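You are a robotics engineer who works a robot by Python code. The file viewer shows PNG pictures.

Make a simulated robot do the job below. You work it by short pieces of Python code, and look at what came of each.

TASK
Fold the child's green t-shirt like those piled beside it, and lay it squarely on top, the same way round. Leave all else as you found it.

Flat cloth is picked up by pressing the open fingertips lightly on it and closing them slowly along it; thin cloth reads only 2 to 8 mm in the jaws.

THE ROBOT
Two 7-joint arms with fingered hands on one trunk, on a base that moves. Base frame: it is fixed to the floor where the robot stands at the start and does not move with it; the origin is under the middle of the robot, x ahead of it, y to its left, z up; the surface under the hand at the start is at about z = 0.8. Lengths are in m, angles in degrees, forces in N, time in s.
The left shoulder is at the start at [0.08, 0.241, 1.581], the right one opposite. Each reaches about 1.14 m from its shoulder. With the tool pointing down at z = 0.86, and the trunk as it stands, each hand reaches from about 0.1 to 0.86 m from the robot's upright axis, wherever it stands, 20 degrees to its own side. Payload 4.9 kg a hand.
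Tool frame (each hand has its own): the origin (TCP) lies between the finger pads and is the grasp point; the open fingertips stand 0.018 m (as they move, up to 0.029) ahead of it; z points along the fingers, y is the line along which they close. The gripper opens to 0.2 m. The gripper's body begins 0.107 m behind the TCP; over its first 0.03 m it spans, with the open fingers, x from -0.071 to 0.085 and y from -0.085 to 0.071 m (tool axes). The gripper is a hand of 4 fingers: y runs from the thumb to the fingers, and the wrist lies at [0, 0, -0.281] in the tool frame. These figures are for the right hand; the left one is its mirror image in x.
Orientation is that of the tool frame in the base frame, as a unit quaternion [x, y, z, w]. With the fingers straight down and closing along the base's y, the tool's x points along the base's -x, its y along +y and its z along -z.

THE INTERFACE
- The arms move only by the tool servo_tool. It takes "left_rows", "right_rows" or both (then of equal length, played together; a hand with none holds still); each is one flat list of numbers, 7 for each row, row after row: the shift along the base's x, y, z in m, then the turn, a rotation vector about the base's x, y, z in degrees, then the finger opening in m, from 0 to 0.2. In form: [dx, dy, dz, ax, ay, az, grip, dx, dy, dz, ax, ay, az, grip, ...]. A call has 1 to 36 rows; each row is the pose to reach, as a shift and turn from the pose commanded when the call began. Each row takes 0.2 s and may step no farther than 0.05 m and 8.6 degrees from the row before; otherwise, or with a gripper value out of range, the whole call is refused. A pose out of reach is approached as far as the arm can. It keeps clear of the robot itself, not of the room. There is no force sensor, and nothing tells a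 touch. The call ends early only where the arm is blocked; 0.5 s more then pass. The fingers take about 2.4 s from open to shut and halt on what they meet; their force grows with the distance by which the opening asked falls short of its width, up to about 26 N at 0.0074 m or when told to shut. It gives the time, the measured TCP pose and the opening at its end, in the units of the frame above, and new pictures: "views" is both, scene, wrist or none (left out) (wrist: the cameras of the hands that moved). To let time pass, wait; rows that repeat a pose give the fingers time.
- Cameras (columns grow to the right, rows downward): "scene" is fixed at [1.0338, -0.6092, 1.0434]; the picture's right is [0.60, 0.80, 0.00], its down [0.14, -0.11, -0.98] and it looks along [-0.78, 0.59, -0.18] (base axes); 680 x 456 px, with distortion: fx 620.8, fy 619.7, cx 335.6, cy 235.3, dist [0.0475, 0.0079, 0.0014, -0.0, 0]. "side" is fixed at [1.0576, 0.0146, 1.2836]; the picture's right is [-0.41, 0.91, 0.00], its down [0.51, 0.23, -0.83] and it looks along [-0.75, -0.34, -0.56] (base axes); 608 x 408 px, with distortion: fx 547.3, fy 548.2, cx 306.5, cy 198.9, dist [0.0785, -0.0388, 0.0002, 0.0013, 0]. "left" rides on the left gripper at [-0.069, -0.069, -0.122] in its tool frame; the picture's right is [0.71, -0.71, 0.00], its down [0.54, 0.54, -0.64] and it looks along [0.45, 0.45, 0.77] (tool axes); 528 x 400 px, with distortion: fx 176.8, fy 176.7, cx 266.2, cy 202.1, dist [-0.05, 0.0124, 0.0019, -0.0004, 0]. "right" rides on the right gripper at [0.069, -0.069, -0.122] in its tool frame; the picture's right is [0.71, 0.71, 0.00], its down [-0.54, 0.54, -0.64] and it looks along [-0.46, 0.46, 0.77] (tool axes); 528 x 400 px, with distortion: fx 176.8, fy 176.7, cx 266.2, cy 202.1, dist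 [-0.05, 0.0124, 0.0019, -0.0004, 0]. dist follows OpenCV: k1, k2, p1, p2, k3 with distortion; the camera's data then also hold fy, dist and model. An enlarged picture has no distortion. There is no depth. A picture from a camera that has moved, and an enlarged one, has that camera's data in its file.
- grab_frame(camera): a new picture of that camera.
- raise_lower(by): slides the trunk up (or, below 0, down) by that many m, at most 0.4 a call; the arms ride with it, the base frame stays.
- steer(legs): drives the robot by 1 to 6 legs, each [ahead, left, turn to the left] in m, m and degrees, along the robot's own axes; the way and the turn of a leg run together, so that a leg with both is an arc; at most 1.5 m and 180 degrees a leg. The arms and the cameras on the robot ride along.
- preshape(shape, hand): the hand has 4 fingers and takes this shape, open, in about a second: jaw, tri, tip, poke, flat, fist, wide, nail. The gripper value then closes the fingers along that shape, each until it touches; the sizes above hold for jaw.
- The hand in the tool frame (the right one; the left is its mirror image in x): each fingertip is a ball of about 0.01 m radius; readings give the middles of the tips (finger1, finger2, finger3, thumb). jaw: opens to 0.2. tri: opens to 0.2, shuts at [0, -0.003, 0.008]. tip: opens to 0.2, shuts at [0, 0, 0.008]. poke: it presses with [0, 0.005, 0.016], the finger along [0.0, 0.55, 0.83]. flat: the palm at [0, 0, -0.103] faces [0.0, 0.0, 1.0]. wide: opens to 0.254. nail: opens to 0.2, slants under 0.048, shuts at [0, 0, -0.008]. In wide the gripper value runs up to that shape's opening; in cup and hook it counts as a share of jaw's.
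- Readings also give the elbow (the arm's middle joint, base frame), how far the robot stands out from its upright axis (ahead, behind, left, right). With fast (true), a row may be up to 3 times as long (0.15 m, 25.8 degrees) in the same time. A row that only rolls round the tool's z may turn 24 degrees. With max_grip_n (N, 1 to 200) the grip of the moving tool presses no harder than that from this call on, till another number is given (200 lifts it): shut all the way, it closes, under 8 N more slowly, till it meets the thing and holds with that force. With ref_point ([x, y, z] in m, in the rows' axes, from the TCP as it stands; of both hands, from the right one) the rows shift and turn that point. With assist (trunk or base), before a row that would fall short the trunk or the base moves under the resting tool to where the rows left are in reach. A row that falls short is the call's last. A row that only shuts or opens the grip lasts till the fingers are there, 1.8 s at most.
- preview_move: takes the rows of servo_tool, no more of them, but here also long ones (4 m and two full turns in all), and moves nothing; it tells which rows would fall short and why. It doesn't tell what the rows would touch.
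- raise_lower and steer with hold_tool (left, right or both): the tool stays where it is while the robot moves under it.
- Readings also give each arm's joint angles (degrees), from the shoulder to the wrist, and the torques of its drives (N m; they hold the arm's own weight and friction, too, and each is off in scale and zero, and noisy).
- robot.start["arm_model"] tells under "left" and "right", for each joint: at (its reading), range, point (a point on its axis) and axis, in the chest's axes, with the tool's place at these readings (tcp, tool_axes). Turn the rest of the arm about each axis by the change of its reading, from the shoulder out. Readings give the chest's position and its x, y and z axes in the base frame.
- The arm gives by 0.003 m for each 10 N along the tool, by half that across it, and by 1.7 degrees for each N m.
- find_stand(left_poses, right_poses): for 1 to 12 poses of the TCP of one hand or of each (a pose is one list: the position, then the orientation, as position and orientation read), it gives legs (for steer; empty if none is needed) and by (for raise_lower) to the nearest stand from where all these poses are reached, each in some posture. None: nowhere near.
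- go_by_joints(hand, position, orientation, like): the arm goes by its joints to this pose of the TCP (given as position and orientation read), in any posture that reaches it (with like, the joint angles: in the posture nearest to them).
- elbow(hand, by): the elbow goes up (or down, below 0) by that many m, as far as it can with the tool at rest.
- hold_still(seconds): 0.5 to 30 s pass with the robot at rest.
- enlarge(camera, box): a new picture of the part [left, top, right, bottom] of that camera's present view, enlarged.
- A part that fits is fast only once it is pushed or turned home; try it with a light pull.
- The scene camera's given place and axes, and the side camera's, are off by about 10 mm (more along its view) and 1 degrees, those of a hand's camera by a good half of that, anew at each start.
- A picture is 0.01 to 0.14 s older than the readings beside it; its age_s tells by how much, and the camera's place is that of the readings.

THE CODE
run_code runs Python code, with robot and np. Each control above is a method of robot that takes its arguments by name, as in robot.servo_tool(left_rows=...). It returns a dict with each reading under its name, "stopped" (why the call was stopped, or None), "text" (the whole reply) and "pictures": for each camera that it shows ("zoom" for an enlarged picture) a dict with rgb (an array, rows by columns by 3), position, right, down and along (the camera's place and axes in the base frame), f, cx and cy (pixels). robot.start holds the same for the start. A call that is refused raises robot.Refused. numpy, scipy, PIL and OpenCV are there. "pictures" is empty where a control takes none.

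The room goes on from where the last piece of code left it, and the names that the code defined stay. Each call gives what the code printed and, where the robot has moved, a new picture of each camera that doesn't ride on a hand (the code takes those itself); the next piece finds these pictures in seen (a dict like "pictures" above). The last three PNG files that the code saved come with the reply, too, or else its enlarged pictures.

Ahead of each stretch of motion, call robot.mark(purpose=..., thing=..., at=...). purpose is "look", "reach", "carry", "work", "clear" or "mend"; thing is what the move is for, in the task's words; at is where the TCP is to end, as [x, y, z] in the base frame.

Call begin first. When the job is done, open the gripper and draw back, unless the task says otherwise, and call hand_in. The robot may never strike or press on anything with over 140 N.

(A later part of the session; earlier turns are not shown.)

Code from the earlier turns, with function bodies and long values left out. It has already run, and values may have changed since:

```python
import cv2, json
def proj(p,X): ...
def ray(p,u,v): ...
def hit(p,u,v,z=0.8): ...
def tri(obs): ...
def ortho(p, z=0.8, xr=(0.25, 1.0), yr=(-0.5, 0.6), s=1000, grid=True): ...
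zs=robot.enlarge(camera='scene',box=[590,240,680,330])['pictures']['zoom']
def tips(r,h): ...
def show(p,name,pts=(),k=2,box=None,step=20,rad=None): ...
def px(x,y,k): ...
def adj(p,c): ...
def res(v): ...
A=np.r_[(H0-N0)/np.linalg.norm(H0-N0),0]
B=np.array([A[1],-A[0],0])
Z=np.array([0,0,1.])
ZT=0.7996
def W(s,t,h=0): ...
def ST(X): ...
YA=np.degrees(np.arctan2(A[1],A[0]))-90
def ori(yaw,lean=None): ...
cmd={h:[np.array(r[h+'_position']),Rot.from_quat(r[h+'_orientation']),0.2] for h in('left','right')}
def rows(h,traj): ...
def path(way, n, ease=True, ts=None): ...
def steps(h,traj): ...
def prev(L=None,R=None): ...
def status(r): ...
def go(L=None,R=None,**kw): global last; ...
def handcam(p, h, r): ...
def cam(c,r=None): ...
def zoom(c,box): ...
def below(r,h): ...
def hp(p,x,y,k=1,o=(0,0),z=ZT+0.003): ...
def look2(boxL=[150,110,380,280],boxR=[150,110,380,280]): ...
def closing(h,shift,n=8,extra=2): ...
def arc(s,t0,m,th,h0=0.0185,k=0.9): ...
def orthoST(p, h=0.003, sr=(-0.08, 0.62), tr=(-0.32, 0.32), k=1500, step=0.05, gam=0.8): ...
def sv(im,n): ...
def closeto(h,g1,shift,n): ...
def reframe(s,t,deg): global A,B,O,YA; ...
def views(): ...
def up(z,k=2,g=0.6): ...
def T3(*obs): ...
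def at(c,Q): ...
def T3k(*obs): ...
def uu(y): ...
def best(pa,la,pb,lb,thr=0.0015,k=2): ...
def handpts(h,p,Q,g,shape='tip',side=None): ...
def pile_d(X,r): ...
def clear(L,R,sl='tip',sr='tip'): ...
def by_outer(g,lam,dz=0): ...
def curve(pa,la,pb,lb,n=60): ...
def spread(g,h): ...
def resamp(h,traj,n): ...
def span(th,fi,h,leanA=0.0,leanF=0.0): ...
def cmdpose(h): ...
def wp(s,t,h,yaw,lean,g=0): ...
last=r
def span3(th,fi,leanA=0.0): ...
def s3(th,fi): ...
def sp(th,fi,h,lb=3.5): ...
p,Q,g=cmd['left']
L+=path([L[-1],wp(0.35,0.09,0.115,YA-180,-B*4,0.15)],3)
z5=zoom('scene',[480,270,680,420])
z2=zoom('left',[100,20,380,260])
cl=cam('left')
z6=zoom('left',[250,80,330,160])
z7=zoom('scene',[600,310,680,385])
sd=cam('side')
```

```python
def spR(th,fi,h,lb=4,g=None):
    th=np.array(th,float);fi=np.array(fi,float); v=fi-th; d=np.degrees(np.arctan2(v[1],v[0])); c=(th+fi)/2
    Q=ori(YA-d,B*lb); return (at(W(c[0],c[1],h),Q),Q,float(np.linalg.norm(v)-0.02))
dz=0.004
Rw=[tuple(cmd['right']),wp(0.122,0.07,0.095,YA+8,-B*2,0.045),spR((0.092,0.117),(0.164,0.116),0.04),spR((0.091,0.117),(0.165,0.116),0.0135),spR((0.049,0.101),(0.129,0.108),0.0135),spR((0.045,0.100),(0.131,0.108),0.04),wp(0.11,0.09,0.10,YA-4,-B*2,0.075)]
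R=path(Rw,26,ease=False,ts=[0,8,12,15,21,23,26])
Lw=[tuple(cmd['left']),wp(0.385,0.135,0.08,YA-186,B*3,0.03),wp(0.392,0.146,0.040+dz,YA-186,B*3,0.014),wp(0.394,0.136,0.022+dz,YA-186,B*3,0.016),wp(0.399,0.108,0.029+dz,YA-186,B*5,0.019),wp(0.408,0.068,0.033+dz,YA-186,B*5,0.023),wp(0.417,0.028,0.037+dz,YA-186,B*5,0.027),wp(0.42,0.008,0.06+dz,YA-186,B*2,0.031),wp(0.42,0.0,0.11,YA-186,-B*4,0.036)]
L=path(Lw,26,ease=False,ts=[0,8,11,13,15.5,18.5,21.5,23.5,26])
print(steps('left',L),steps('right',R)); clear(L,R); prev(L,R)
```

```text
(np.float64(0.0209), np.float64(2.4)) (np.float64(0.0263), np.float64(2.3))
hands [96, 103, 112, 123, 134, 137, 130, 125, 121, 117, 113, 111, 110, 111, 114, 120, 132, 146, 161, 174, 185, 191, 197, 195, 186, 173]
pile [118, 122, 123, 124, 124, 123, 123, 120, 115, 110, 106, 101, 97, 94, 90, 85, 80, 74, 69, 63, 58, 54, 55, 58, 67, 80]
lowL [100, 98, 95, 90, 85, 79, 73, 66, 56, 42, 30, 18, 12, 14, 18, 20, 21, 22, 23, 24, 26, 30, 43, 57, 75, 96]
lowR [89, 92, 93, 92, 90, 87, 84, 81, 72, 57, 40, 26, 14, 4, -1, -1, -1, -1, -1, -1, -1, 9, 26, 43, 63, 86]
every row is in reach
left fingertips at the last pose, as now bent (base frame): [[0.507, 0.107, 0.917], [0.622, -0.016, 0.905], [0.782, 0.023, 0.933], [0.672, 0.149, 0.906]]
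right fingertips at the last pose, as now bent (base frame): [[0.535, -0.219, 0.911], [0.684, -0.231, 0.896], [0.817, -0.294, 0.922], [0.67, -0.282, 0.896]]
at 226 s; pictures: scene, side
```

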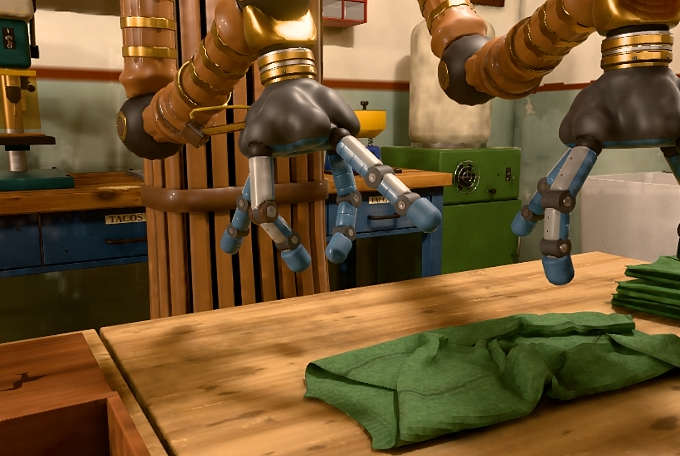

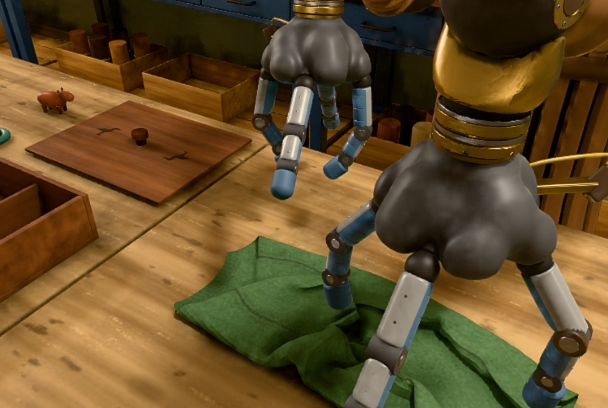

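```python
def thumbR(s,t,h,g,yaw=YA,lean=-A*16+B*2):
    Q=ori(yaw,lean); return (W(s,t,h)-Q.apply([0,-(0.01+g/2),0.008]),Q,g)
Rw=[tuple(cmd['right']),wp(0.125,0.07,0.10,YA+8,-B*2-A*10,0.055),thumbR(0.090,0.119,0.042,0.066),thumbR(0.090,0.119,0.0125,0.078),thumbR(0.049,0.104,0.0125,0.102),thumbR(0.046,0.103,0.04,0.11),wp(0.12,0.09,0.105,YA-2,-B*2-A*6,0.11)]
R=path(Rw,26,ease=False,ts=[0,8,12,15,21,23,26])
print(steps('left',L),steps('right',R)); clear(L,R); prev(L,R)
robot.mark(purpose='mend',thing="green t-shirt, middle pleat and flopped corner",at=[float(x) for x in L[-1][0]])
go(L,R)
z5=zoom('scene',[480,270,680,420]); sv(up(z5,2,0.6),'z5')
z2=zoom('left',[100,60,380,300]); sv(up(z2,2,0.6),'z2')
sd=cam('side'); sv(orthoST(sd,h=0.008,sr=(-0.08,0.55),tr=(-0.16,0.22)),'o1')
```

```text
(np.float64(0.0209), np.float64(2.4)) (np.float64(0.026), np.float64(3.6))
hands [97, 103, 112, 123, 135, 141, 136, 132, 129, 127, 125, 123, 120, 117, 117, 121, 130, 141, 152, 162, 169, 173, 177, 177, 172, 163]
pile [118, 122, 123, 124, 124, 123, 123, 120, 115, 110, 106, 101, 97, 94, 90, 85, 80, 74, 69, 63, 58, 54, 55, 58, 67, 80]
lowL [100, 98, 95, 90, 85, 79, 73, 66, 56, 42, 30, 18, 12, 14, 18, 20, 21, 22, 23, 24, 26, 30, 43, 57, 75, 96]
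lowR [88, 91, 92, 90, 88, 86, 83, 80, 72, 58, 42, 28, 16, 4, -2, -2, -2, -2, -2, -2, -2, 9, 26, 45, 64, 84]
every row is in reach
left fingertips at the last pose, as now bent (base frame): [[0.507, 0.107, 0.917], [0.622, -0.016, 0.905], [0.782, 0.023, 0.933], [0.672, 0.149, 0.906]]
right fingertips at the last pose, as now bent (base frame): [[0.536, -0.216, 0.917], [0.685, -0.221, 0.903], [0.82, -0.281, 0.926], [0.673, -0.273, 0.898]]
t 232.2 stopped None
left [0.644  0.0657 0.9161] st [ 0.4204 -0.0034  0.1165] err [-2.7  0.9 -1.5] ang 0.4 gap 0.0374
  tips [[-0.1445, 0.0003, -0.0112], [0.0001, 0.0283, 0.008], [0.1459, 0.0, -0.0138], [-0.0005, -0.0284, 0.0087]] tipz [0.1185 0.1083 0.1395 0.108 ]
  q [-1.2, 18.1, -20.8, 95.6, 5.8, -108.6, -83.5] tq [-1.51, 23.73, 1.18, 10.0, 0.11, -0.63, 0.09] elb [0.2556, 0.2201, 1.078]
right [ 0.6766 -0.2481  0.9077] st [0.1184 0.0878 0.1081] err [-2.  -0.4 -4.9] ang 0.3 gap 0.1098
  tips [[0.1458, -0.0004, -0.0128], [-0.0004, 0.0639, 0.0077], [-0.1459, -0.0002, -0.0133], [-0.0001, -0.0646, 0.0094]] tipz [0.116  0.107  0.126  0.0922]
  q [4.9, 18.0, -2.2, 93.2, 6.5, -107.9, -77.5] tq [-0.18, 26.23, 1.63, 15.62, 0.29, -0.15, -0.15] elb [0.2535, -0.2534, 1.0801]
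at 232 s; pictures: scene, side, z5.png, z2.png, o1.png
```

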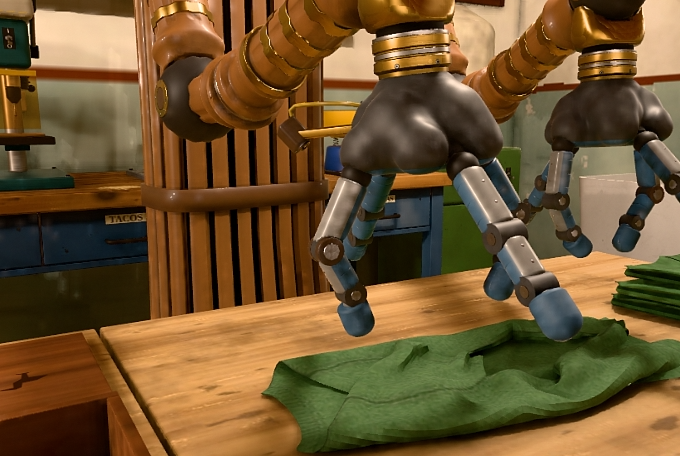

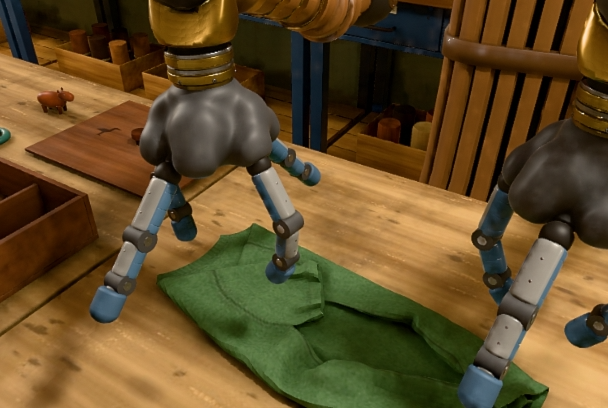

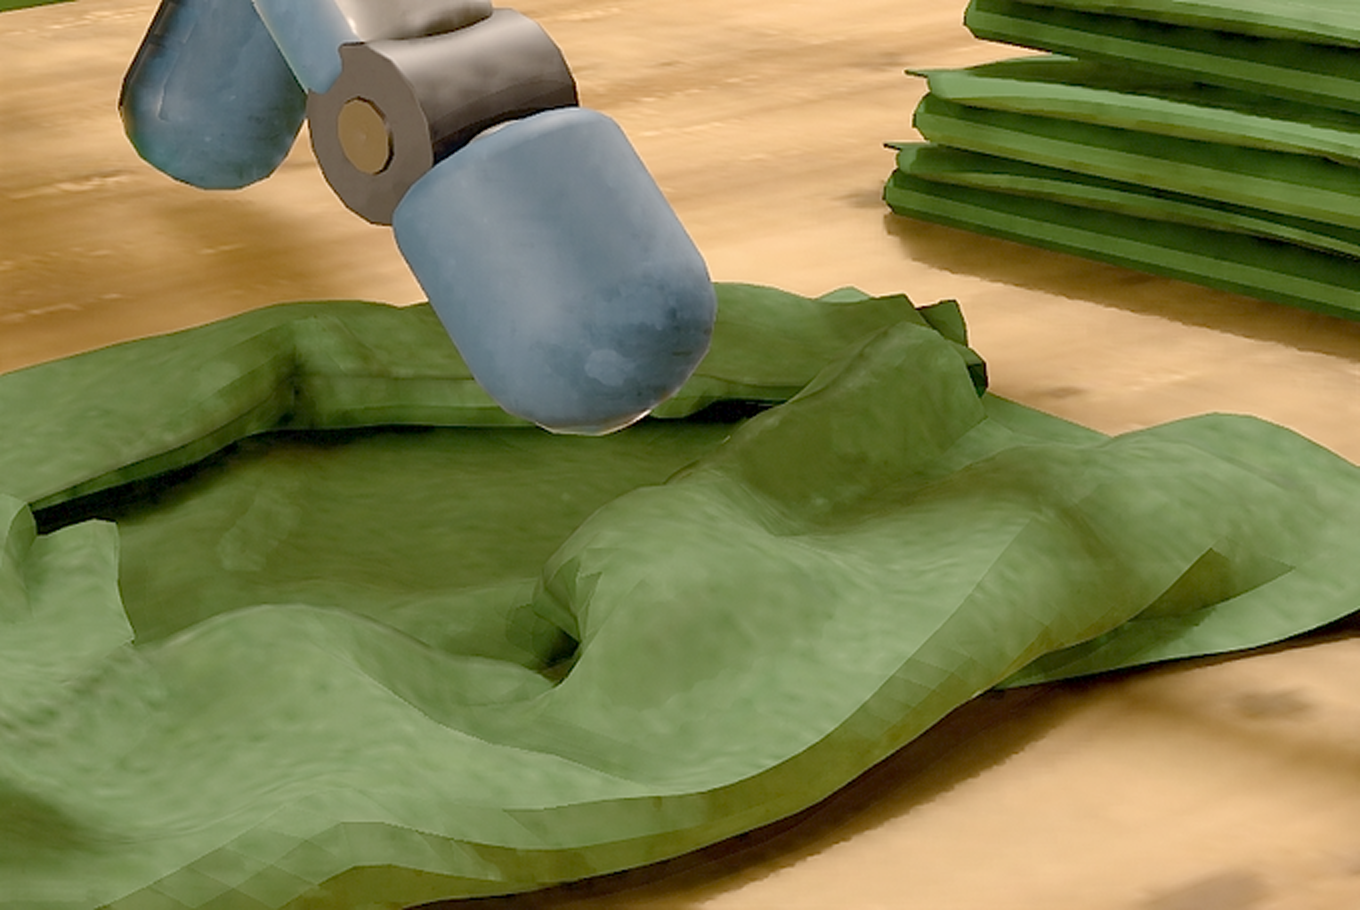

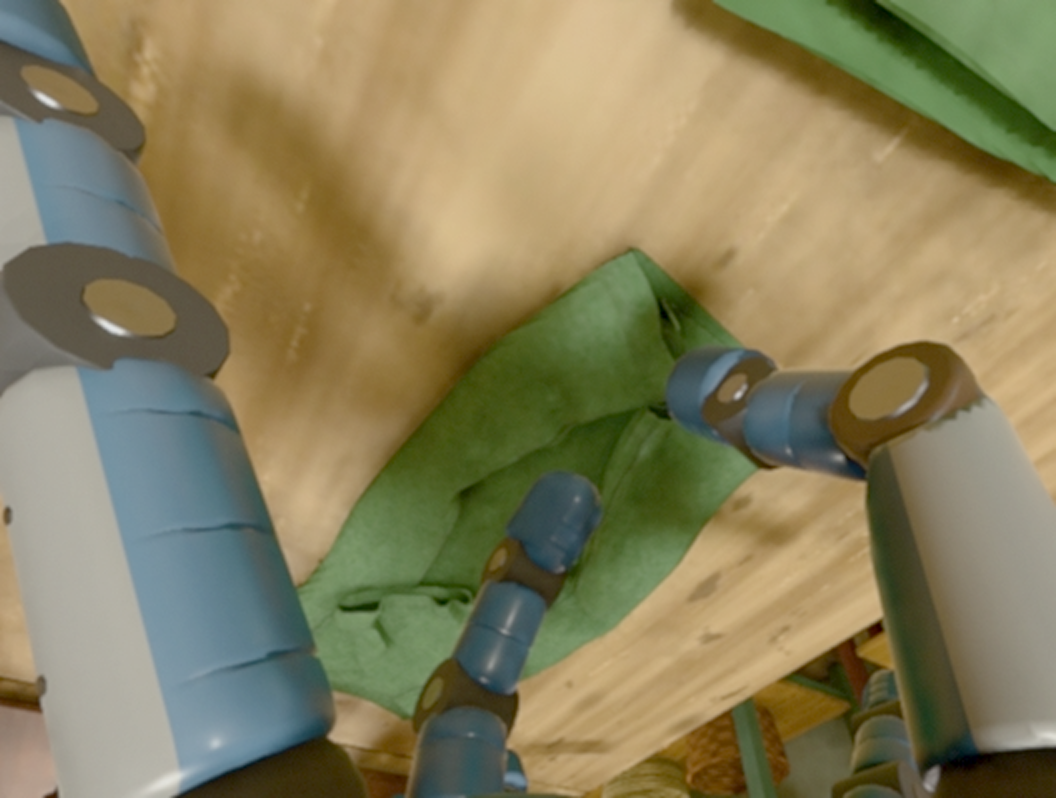

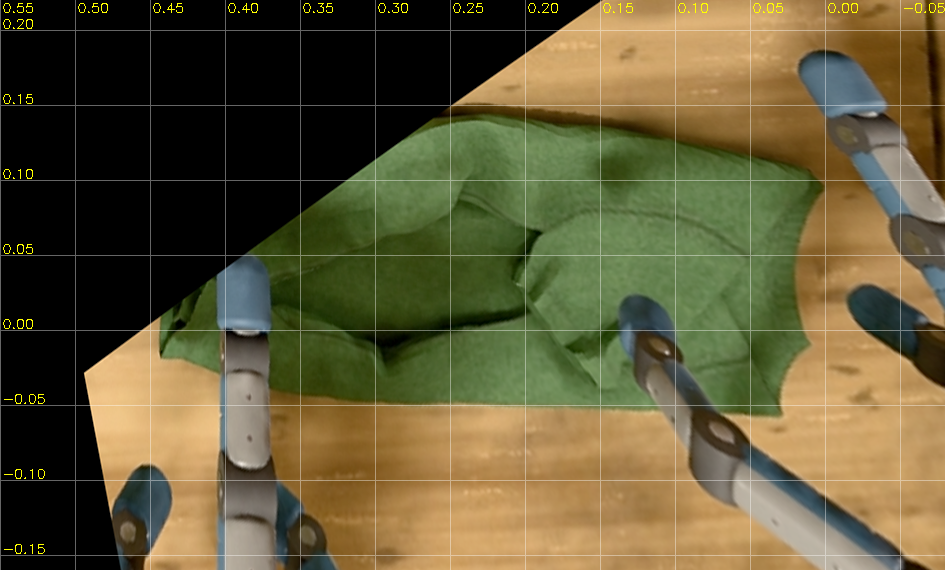

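```python
L=path([tuple(cmd['left']),wp(0.53,-0.03,0.17,YA-184,-B*10+A*4,0.06),wp(0.64,-0.03,0.20,YA-180,-B*14+A*8,0.09)],14)
R=path([tuple(cmd['right']),wp(0.24,0.07,0.115,YA-1,-B*3-A*2,0.08),wp(0.385,0.045,0.115,YA,-B*3,0.055)],14)
print(steps('left',L),steps('right',R)); clear(L,R); prev(L,R)
```

```text
(np.float64(0.0213), np.float64(1.3)) (np.float64(0.024), np.float64(0.8))
hands [161, 159, 158, 156, 154, 152, 148, 145, 141, 137, 133, 130, 127, 124]
pile [77, 73, 71, 73, 78, 86, 94, 100, 106, 111, 115, 118, 119, 110]
lowL [102, 109, 118, 126, 135, 144, 149, 154, 159, 163, 166, 168, 170, 171]
lowR [86, 89, 91, 94, 97, 99, 99, 100, 100, 100, 101, 101, 101, 101]
every row is in reach
left fingertips at the last pose, as now bent (base frame): [[0.517, 0.314, 0.979], [0.653, 0.259, 0.999], [0.794, 0.266, 1.051], [0.664, 0.313, 0.992]]
right fingertips at the last pose, as now bent (base frame): [[0.54, 0.05, 0.924], [0.697, 0.085, 0.911], [0.827, -0.005, 0.94], [0.672, -0.042, 0.91]]
at 232 s; pictures: scene, side
```

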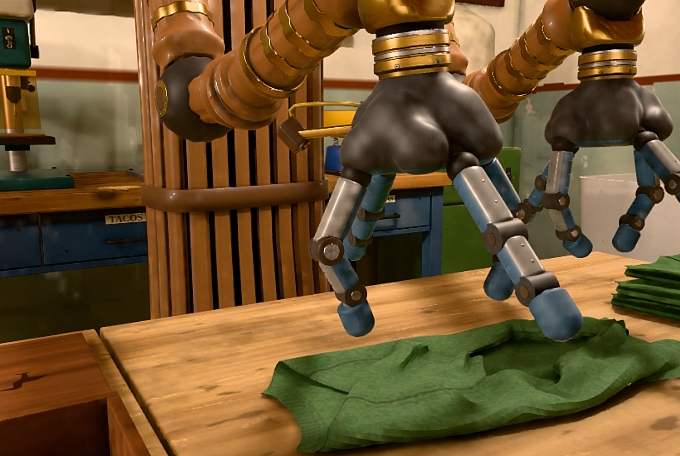

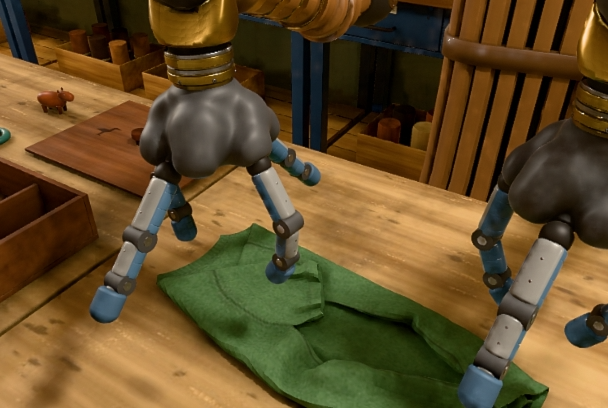

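```python
zA=zoom('side',[480,330,608,408]); zB=zoom('left',[230,120,330,220]); sv(np.vstack([up(zA,1,0.6),cv2.resize(up(zB,1,0.55),(608,460))]),'z0')
robot.mark(purpose='reach',thing="green t-shirt, hem",at=[float(x) for x in R[-1][0]])
go(L,R)
z2=zoom('left',[150,120,330,280]); sv(up(z2,2,0.6),'z2')
z3=zoom('right',[200,40,400,240]); sv(up(z3,2,0.55),'z3')
```

```text
t 236.1 stopped None
left [0.6542 0.2891 1.0024] st [ 0.6417 -0.0355  0.2028] err [-3.4  1.3 -4.9] ang 0.3 gap 0.0901
  tips [[-0.1445, 0.0003, -0.0112], [0.0002, 0.0544, 0.008], [0.1459, 0.0, -0.0138], [0.0008, -0.0546, 0.0079]] tipz [0.1792 0.2029 0.2508 0.1876]
  q [17.6, 15.7, -8.0, 109.5, 16.0, -113.8, -102.6] tq [-1.19, 22.16, 0.45, 9.56, 0.38, -0.33, -0.02] elb [0.2357, 0.2832, 1.073]
right [0.6823 0.0214 0.9182] st [0.3841 0.0426 0.1186] err [-2.1 -0.5 -4.4] ang 0.2 gap 0.0562
  tips [[0.1459, -0.0002, -0.0139], [-0.0007, 0.0375, 0.0081], [-0.1459, -0.0002, -0.0133], [-0.0002, -0.0381, 0.0084]] tipz [0.1248 0.1105 0.1395 0.1103]
  q [-16.3, 26.8, -11.9, 82.1, 3.5, -105.8, -50.9] tq [-0.46, 30.95, 3.02, 16.03, -0.08, -0.07, 0.0] elb [0.305, -0.1652, 1.109]
at 236 s; pictures: scene, side, z0.png, z2.png, z3.png
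```

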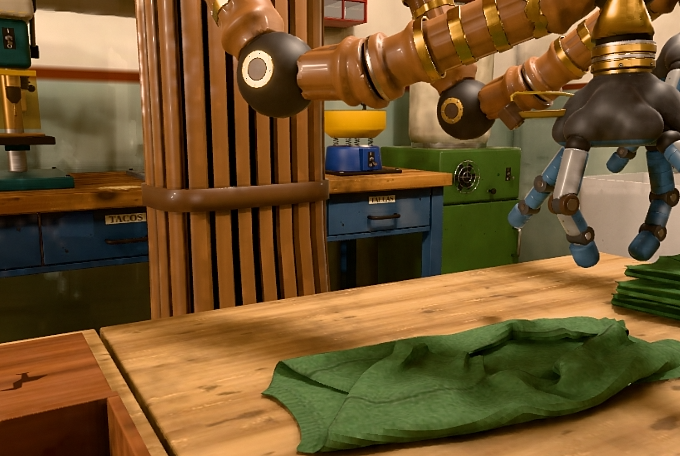

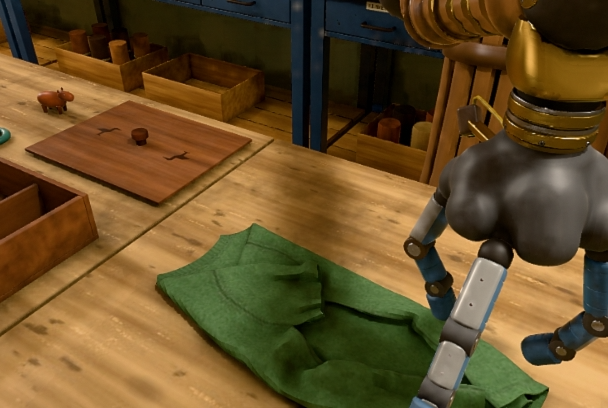

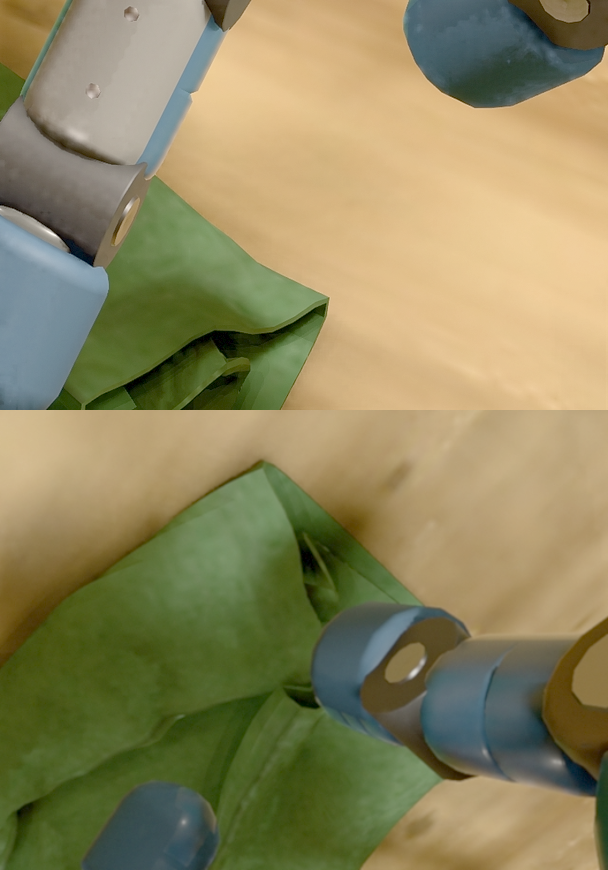

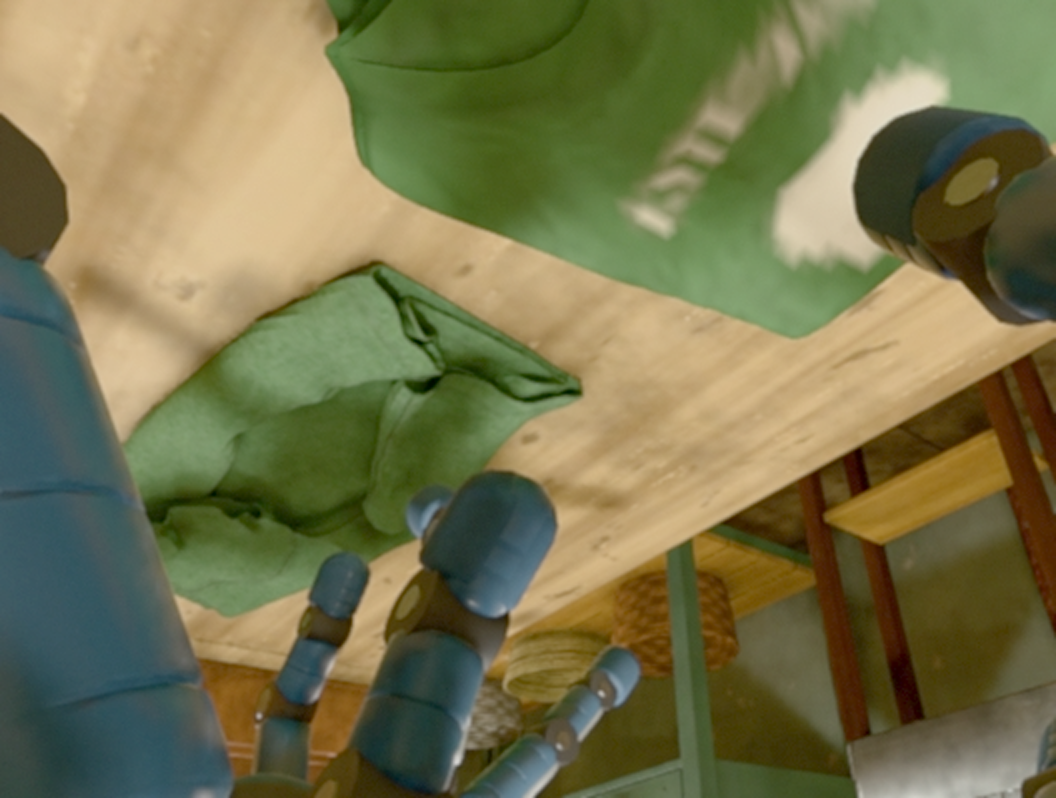

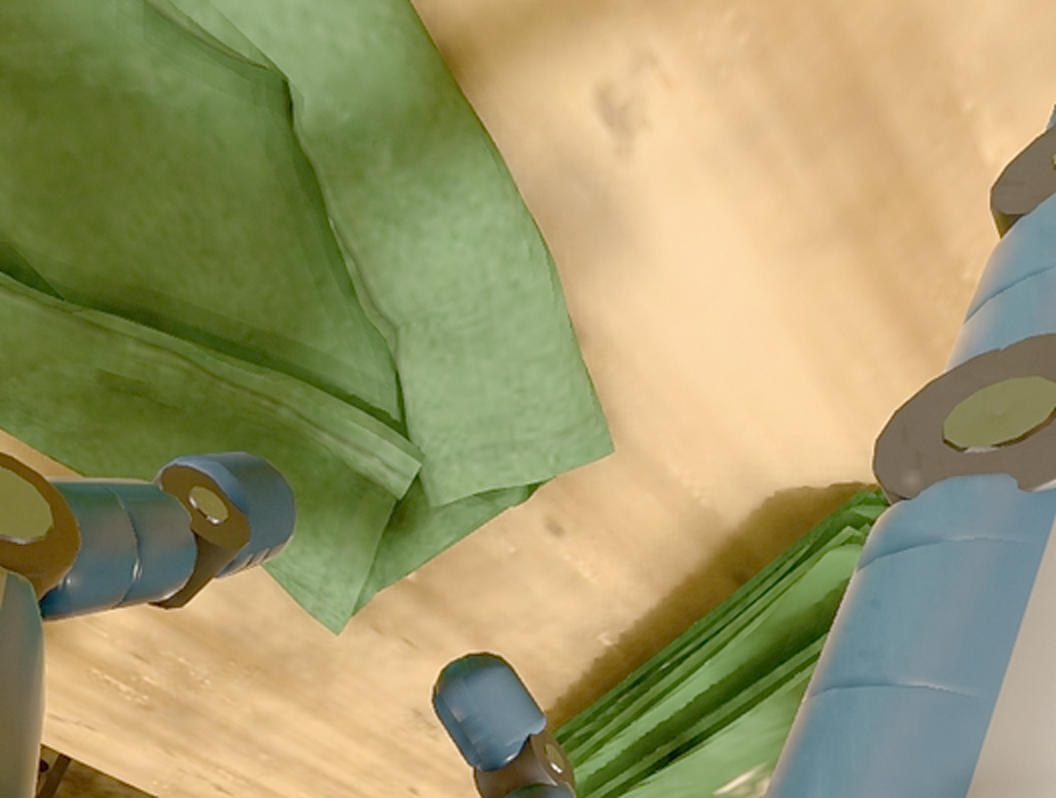

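```python
z6=zoom('left',[205,160,265,215]); sv(up(z6,2,0.55),'z6')
cl=cam('left'); sv(up(cl,2,0.7),'z2')
cr=cam('right'); sv(orthoST(z3,h=0.004,sr=(0.28,0.6),tr=(-0.1,0.17),k=3000,step=0.025,gam=0.55),'o3')
```

```text
at 236 s; pictures: z6.png, z2.png, o3.png
```

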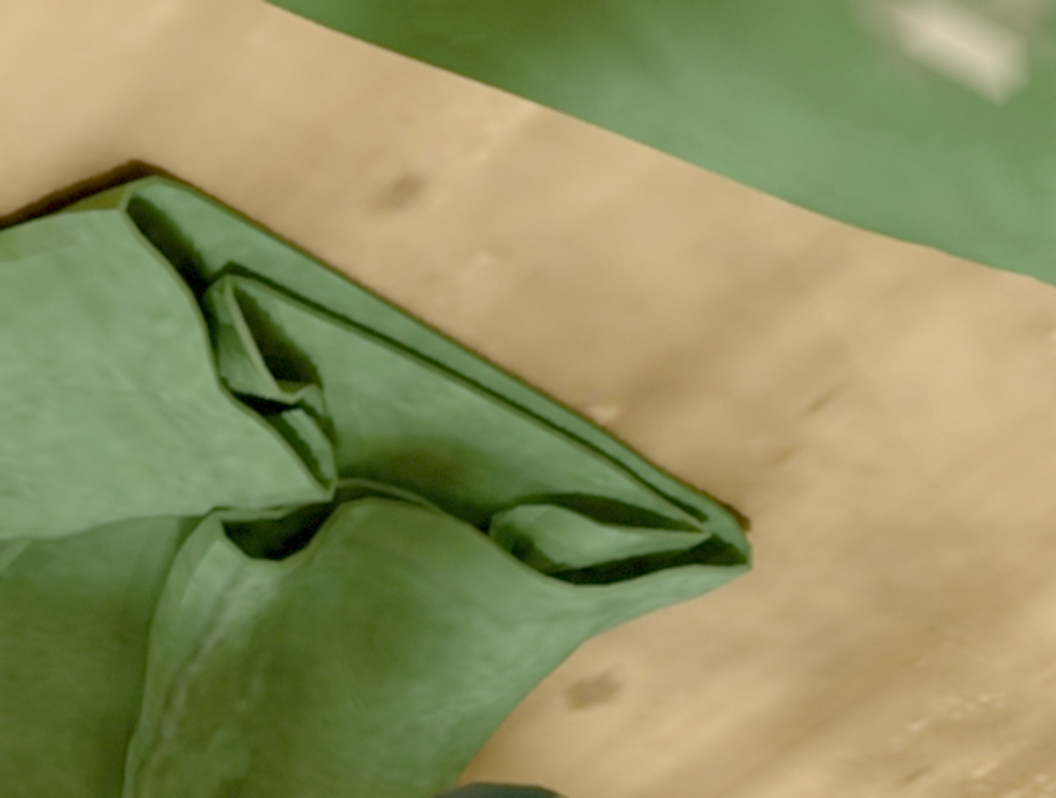

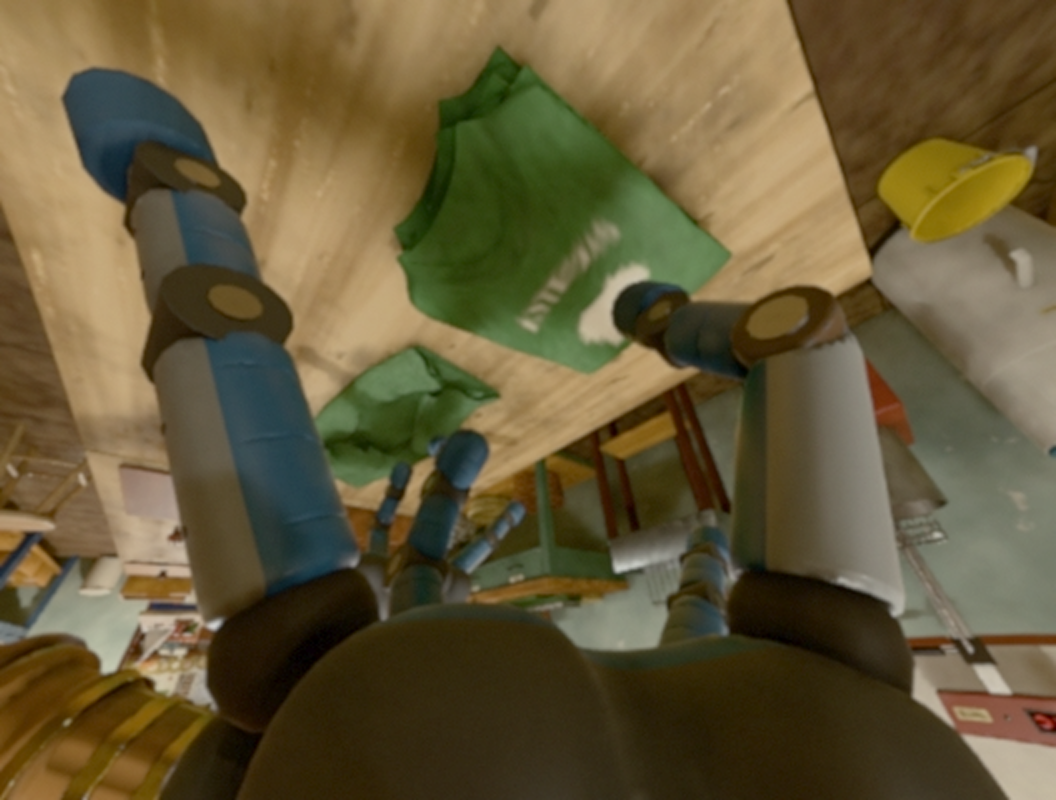

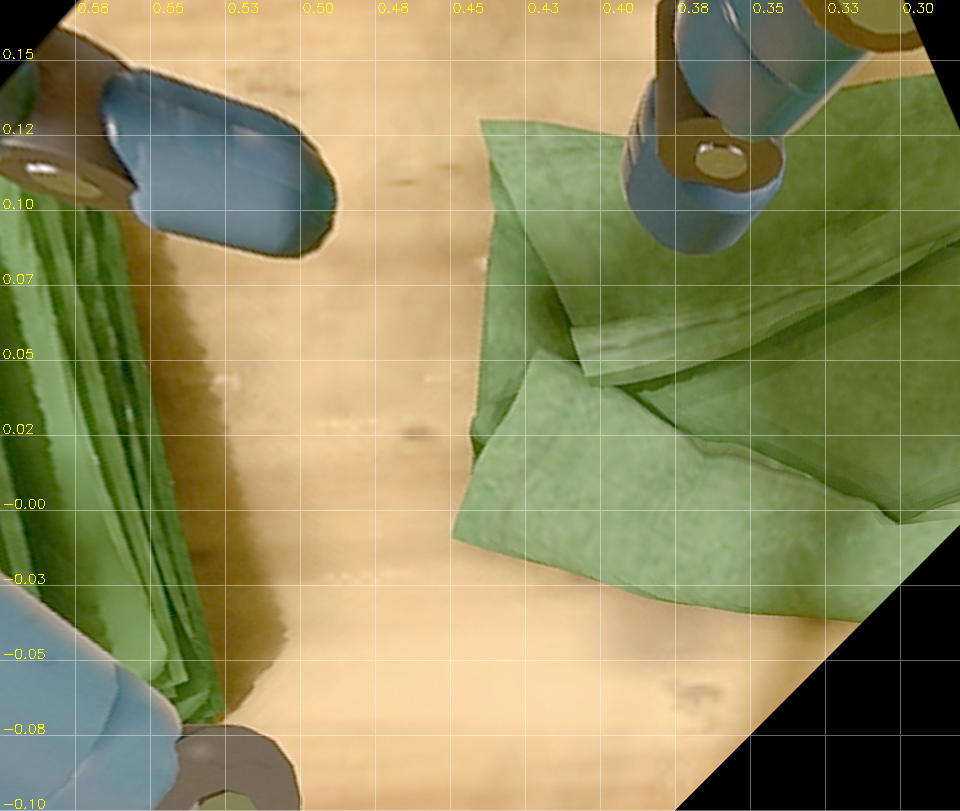

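```python
print('nearflap corner',T3k((z6,333,492,2),(z3,432,506,2)))
print('farflap corner',T3k((z6,218,512,2),(z3,423,461,2)),T3k((z6,283,560,2),(z3,402,499,2)))
print('far fold hem',T3k((z6,750,567,2),(z3,338,635,2)),'near fold hem',T3k((z6,125,207,2),(z3,613,453,2)))
print('F hem',[ST(hit(z6,*px(x,y,2),ZT+0.002)).round(4) for x,y in[(160,178),(450,337),(745,525)]])
print('Bk hem',[ST(hit(z6,*px(x,y,2),ZT+0.007)).round(4) for x,y in[(230,275),(450,375),(705,530)]])
for nm,xy in [('neckR',(398,258)),('shR',(412,303)),('foldR',(590,374)),('foldL',(731,258)),('shL',(523,67)),('neckL',(443,127))]:
    print(nm,hit(cl,*px(*xy,2),0.853).round(3))
zp=zoom('left',[185,10,380,200]); sv(up(zp,2,0.6),'zp')
sv(ortho(zp,0.853,(0.52,0.86),(0.12,0.44),3000) if False else up(zp,1,0.6),'tmp')
```

```text
nearflap corner (array([0.4144, 0.0487, 0.0191]), [0.0009, 0.0009])
farflap corner (array([0.3985, 0.0375, 0.0204]), [0.0003, 0.0003]) (array([0.4012, 0.0496, 0.0269]), [0.0008, 0.0008])
far fold hem (array([0.4362, 0.1248, 0.0124]), [0.0009, 0.0009]) near fold hem (array([ 0.4457, -0.009 ,  0.0113]), [0.0001, 0.0001])
F hem [array([ 0.4455, -0.004 ,  0.002 ]), array([0.4435, 0.0521, 0.002 ]), array([0.4347, 0.126 , 0.002 ])]
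Bk hem [array([0.4382, 0.0134, 0.007 ]), array([0.4403, 0.0546, 0.007 ]), array([0.4338, 0.1167, 0.007 ])]
neckR [0.59  0.222 0.853]
shR [0.612 0.187 0.853]
foldR [0.806 0.19  0.853]
foldL [0.806 0.357 0.853]
shL [0.608 0.359 0.853]
neckL [0.585 0.314 0.853]
at 236 s; pictures: zp.png, tmp.png
```

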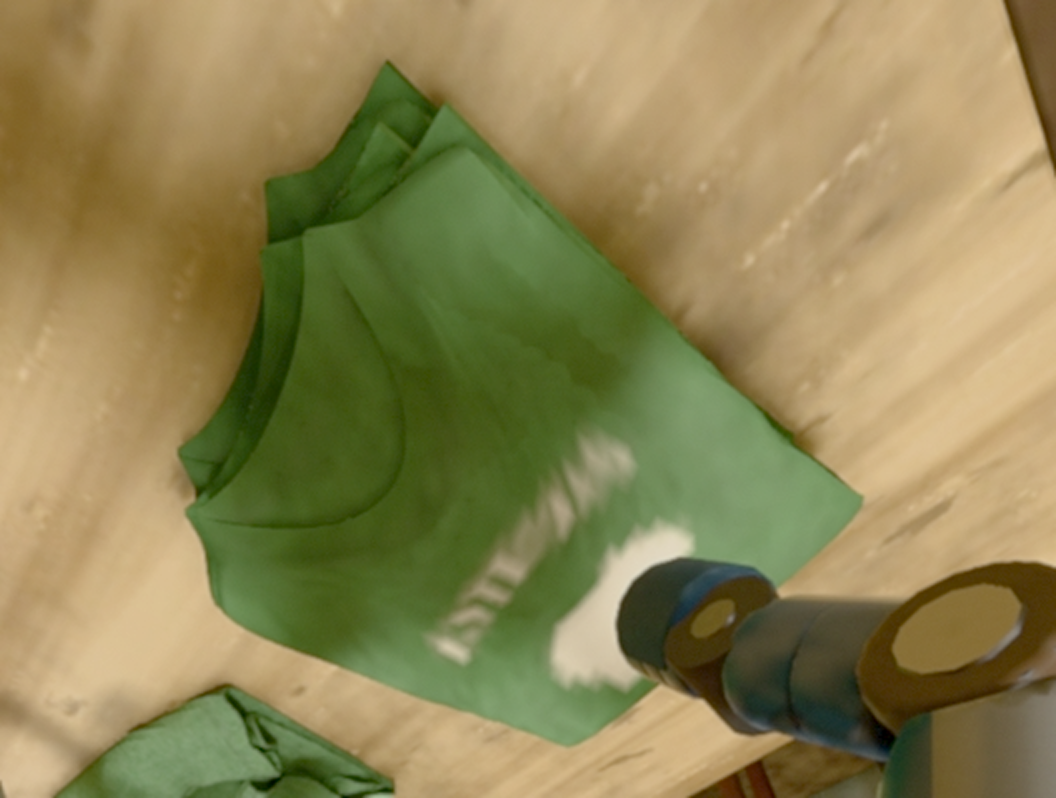

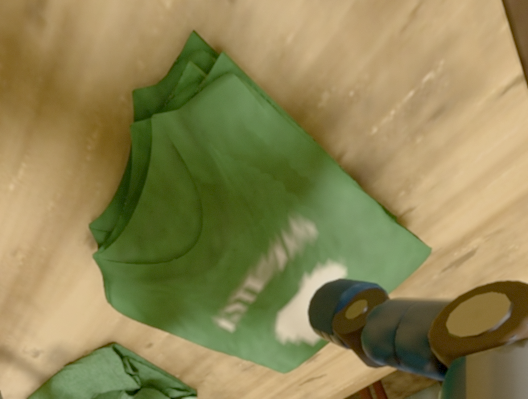

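```python
a=ortho(zp,0.853,(0.52,0.86),(0.12,0.44),2400); b=ortho(zp,0.815,(0.52,0.86),(0.12,0.44),2400)
sv((255*(np.hstack([a,b])/255.)**0.6).astype('u1'),'op')
zn=robot.enlarge(camera='scene',box=[590,240,680,330])['pictures']['zoom']
sv(np.hstack([up(zs,1.2,0.6),up(zn,1.2,0.6)]),'cmp')
```

```text
at 236 s; pictures: op.png, cmp.png
```

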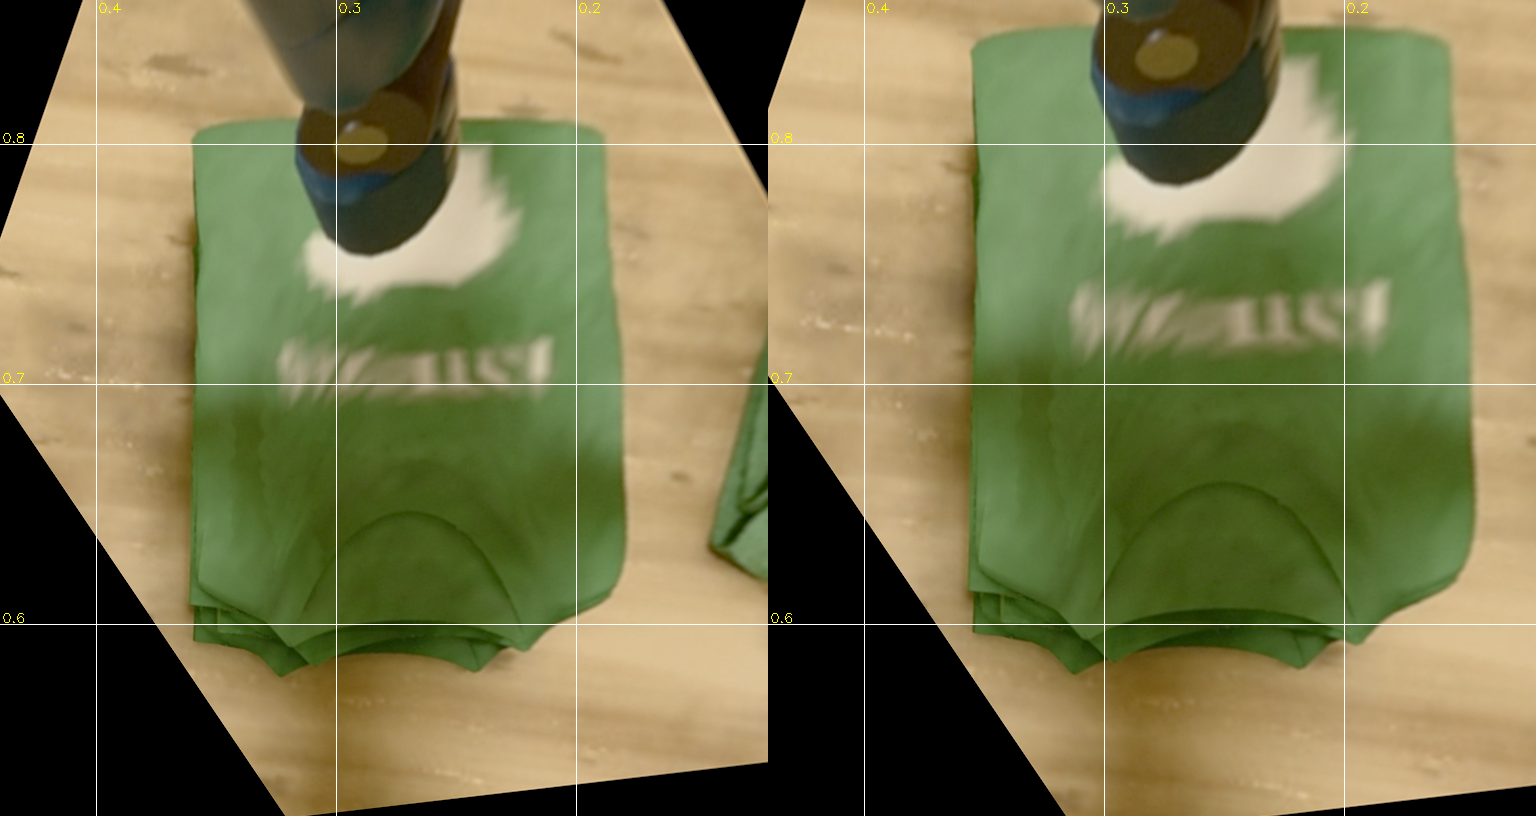

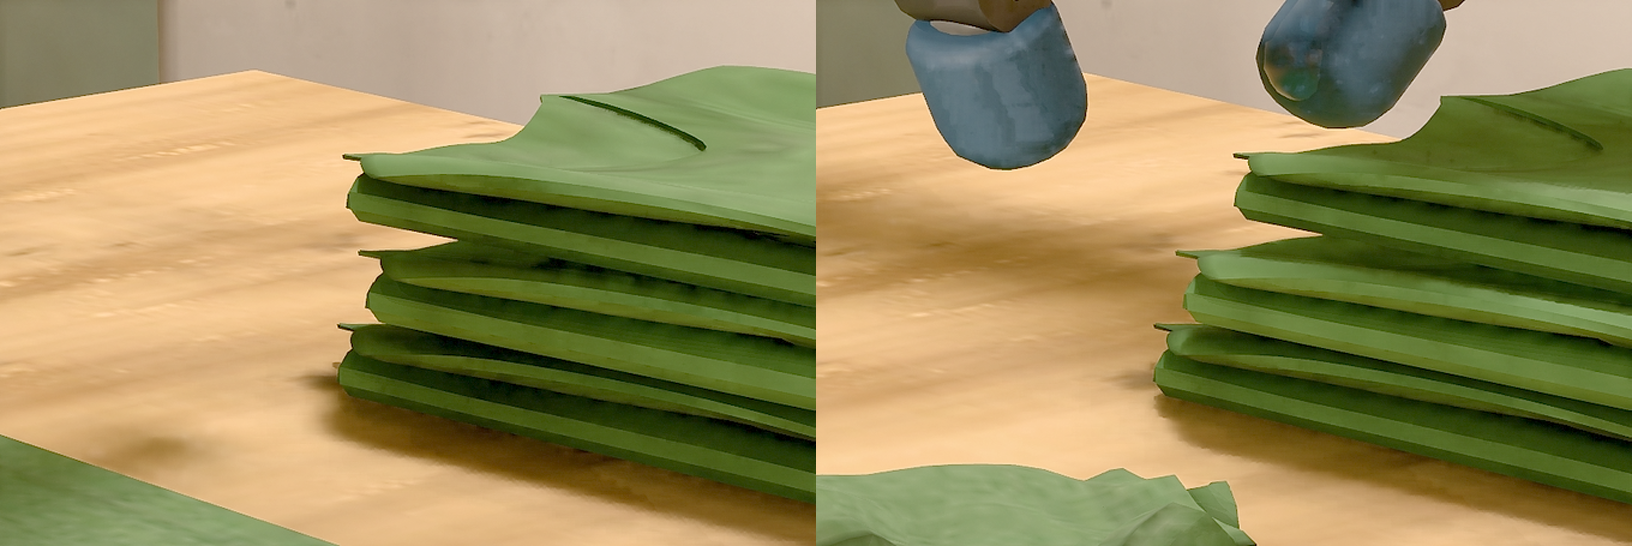

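```python
def spR2(th,fi,h,la=1.5):
    th=np.array(th,float);fi=np.array(fi,float); v=fi-th; d=np.degrees(np.arctan2(v[1],v[0])); c=(th+fi)/2
    Q=ori(YA-d,A*la); return (at(W(c[0],c[1],h),Q),Q,float(np.linalg.norm(v)-0.02))
R=path([tuple(cmd['right']),spR2((0.356,0.043),(0.437,0.047),0.045),spR2((0.354,0.043),(0.4375,0.047),0.0135)],7,ts=[0,0.6,1])
print(steps('right',R),R[-1][2]); clear(None,R); prev(None,R)
robot.mark(purpose='reach',thing="green t-shirt, hem",at=[float(x) for x in R[-1][0]])
go(None,R)
print([ST(x).round(4) for x in tips(last,'right')])
z6=zoom('left',[190,150,290,240]); sv(up(z6,2,0.55),'z6')
z3=zoom('right',[160,80,400,280]); sv(up(z3,2,0.55),'z3')
```

```text
(np.float64(0.0197), np.float64(1.3)) 0.06359575348066433
hands [120, 117, 117, 120, 125, 129, 131]
pile [99, 86, 75, 67, 62, 59, 58]
lowL [171, 171, 171, 171, 171, 171, 171]
lowR [87, 69, 49, 31, 16, 5, -2]
every row is in reach
right fingertips at the last pose, as now bent (base frame): [[0.545, 0.068, 0.831], [0.695, 0.069, 0.808], [0.829, -0.001, 0.831], [0.678, -0.004, 0.81]]
t 238.0 stopped None
left [0.6538 0.2894 1.0025] st [ 0.6419 -0.036   0.2029] err [-3.8  1.6 -4.8] ang 0.3 gap 0.0901
  tips [[-0.1445, 0.0003, -0.0112], [0.0002, 0.0544, 0.008], [0.1459, 0.0, -0.0138], [0.0008, -0.0546, 0.0079]] tipz [0.1793 0.203  0.2509 0.1877]
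  q [17.6, 15.7, -8.0, 109.4, 16.0, -113.8, -102.6] tq [-1.43, 22.65, 0.32, 9.13, 0.41, -0.19, 0.04] elb [0.2357, 0.2832, 1.073]
right [0.6873 0.0335 0.82  ] st [0.397  0.0452 0.0204] err [ 0.4  0.9 -1.1] ang 0.3 gap 0.0648
  tips [[0.1459, -0.0002, -0.0139], [0.0005, 0.04, 0.0064], [-0.1459, -0.0002, -0.0133], [0.0002, -0.0409, 0.0081]] tipz [0.0336 0.0131 0.0344 0.0133]
  q [-18.0, 29.0, -11.6, 64.9, 4.3, -94.0, -47.7] tq [0.76, 25.86, 2.88, 12.0, -0.24, -0.44, -0.07] elb [0.3164, -0.1554, 1.1183]
[array([ 0.4045, -0.1006,  0.0336]), array([0.4368, 0.0468, 0.0131]), array([0.3897, 0.1909, 0.0344]), array([0.3559, 0.043 , 0.0133])]
at 238 s; pictures: scene, side, z6.png, z3.png
```

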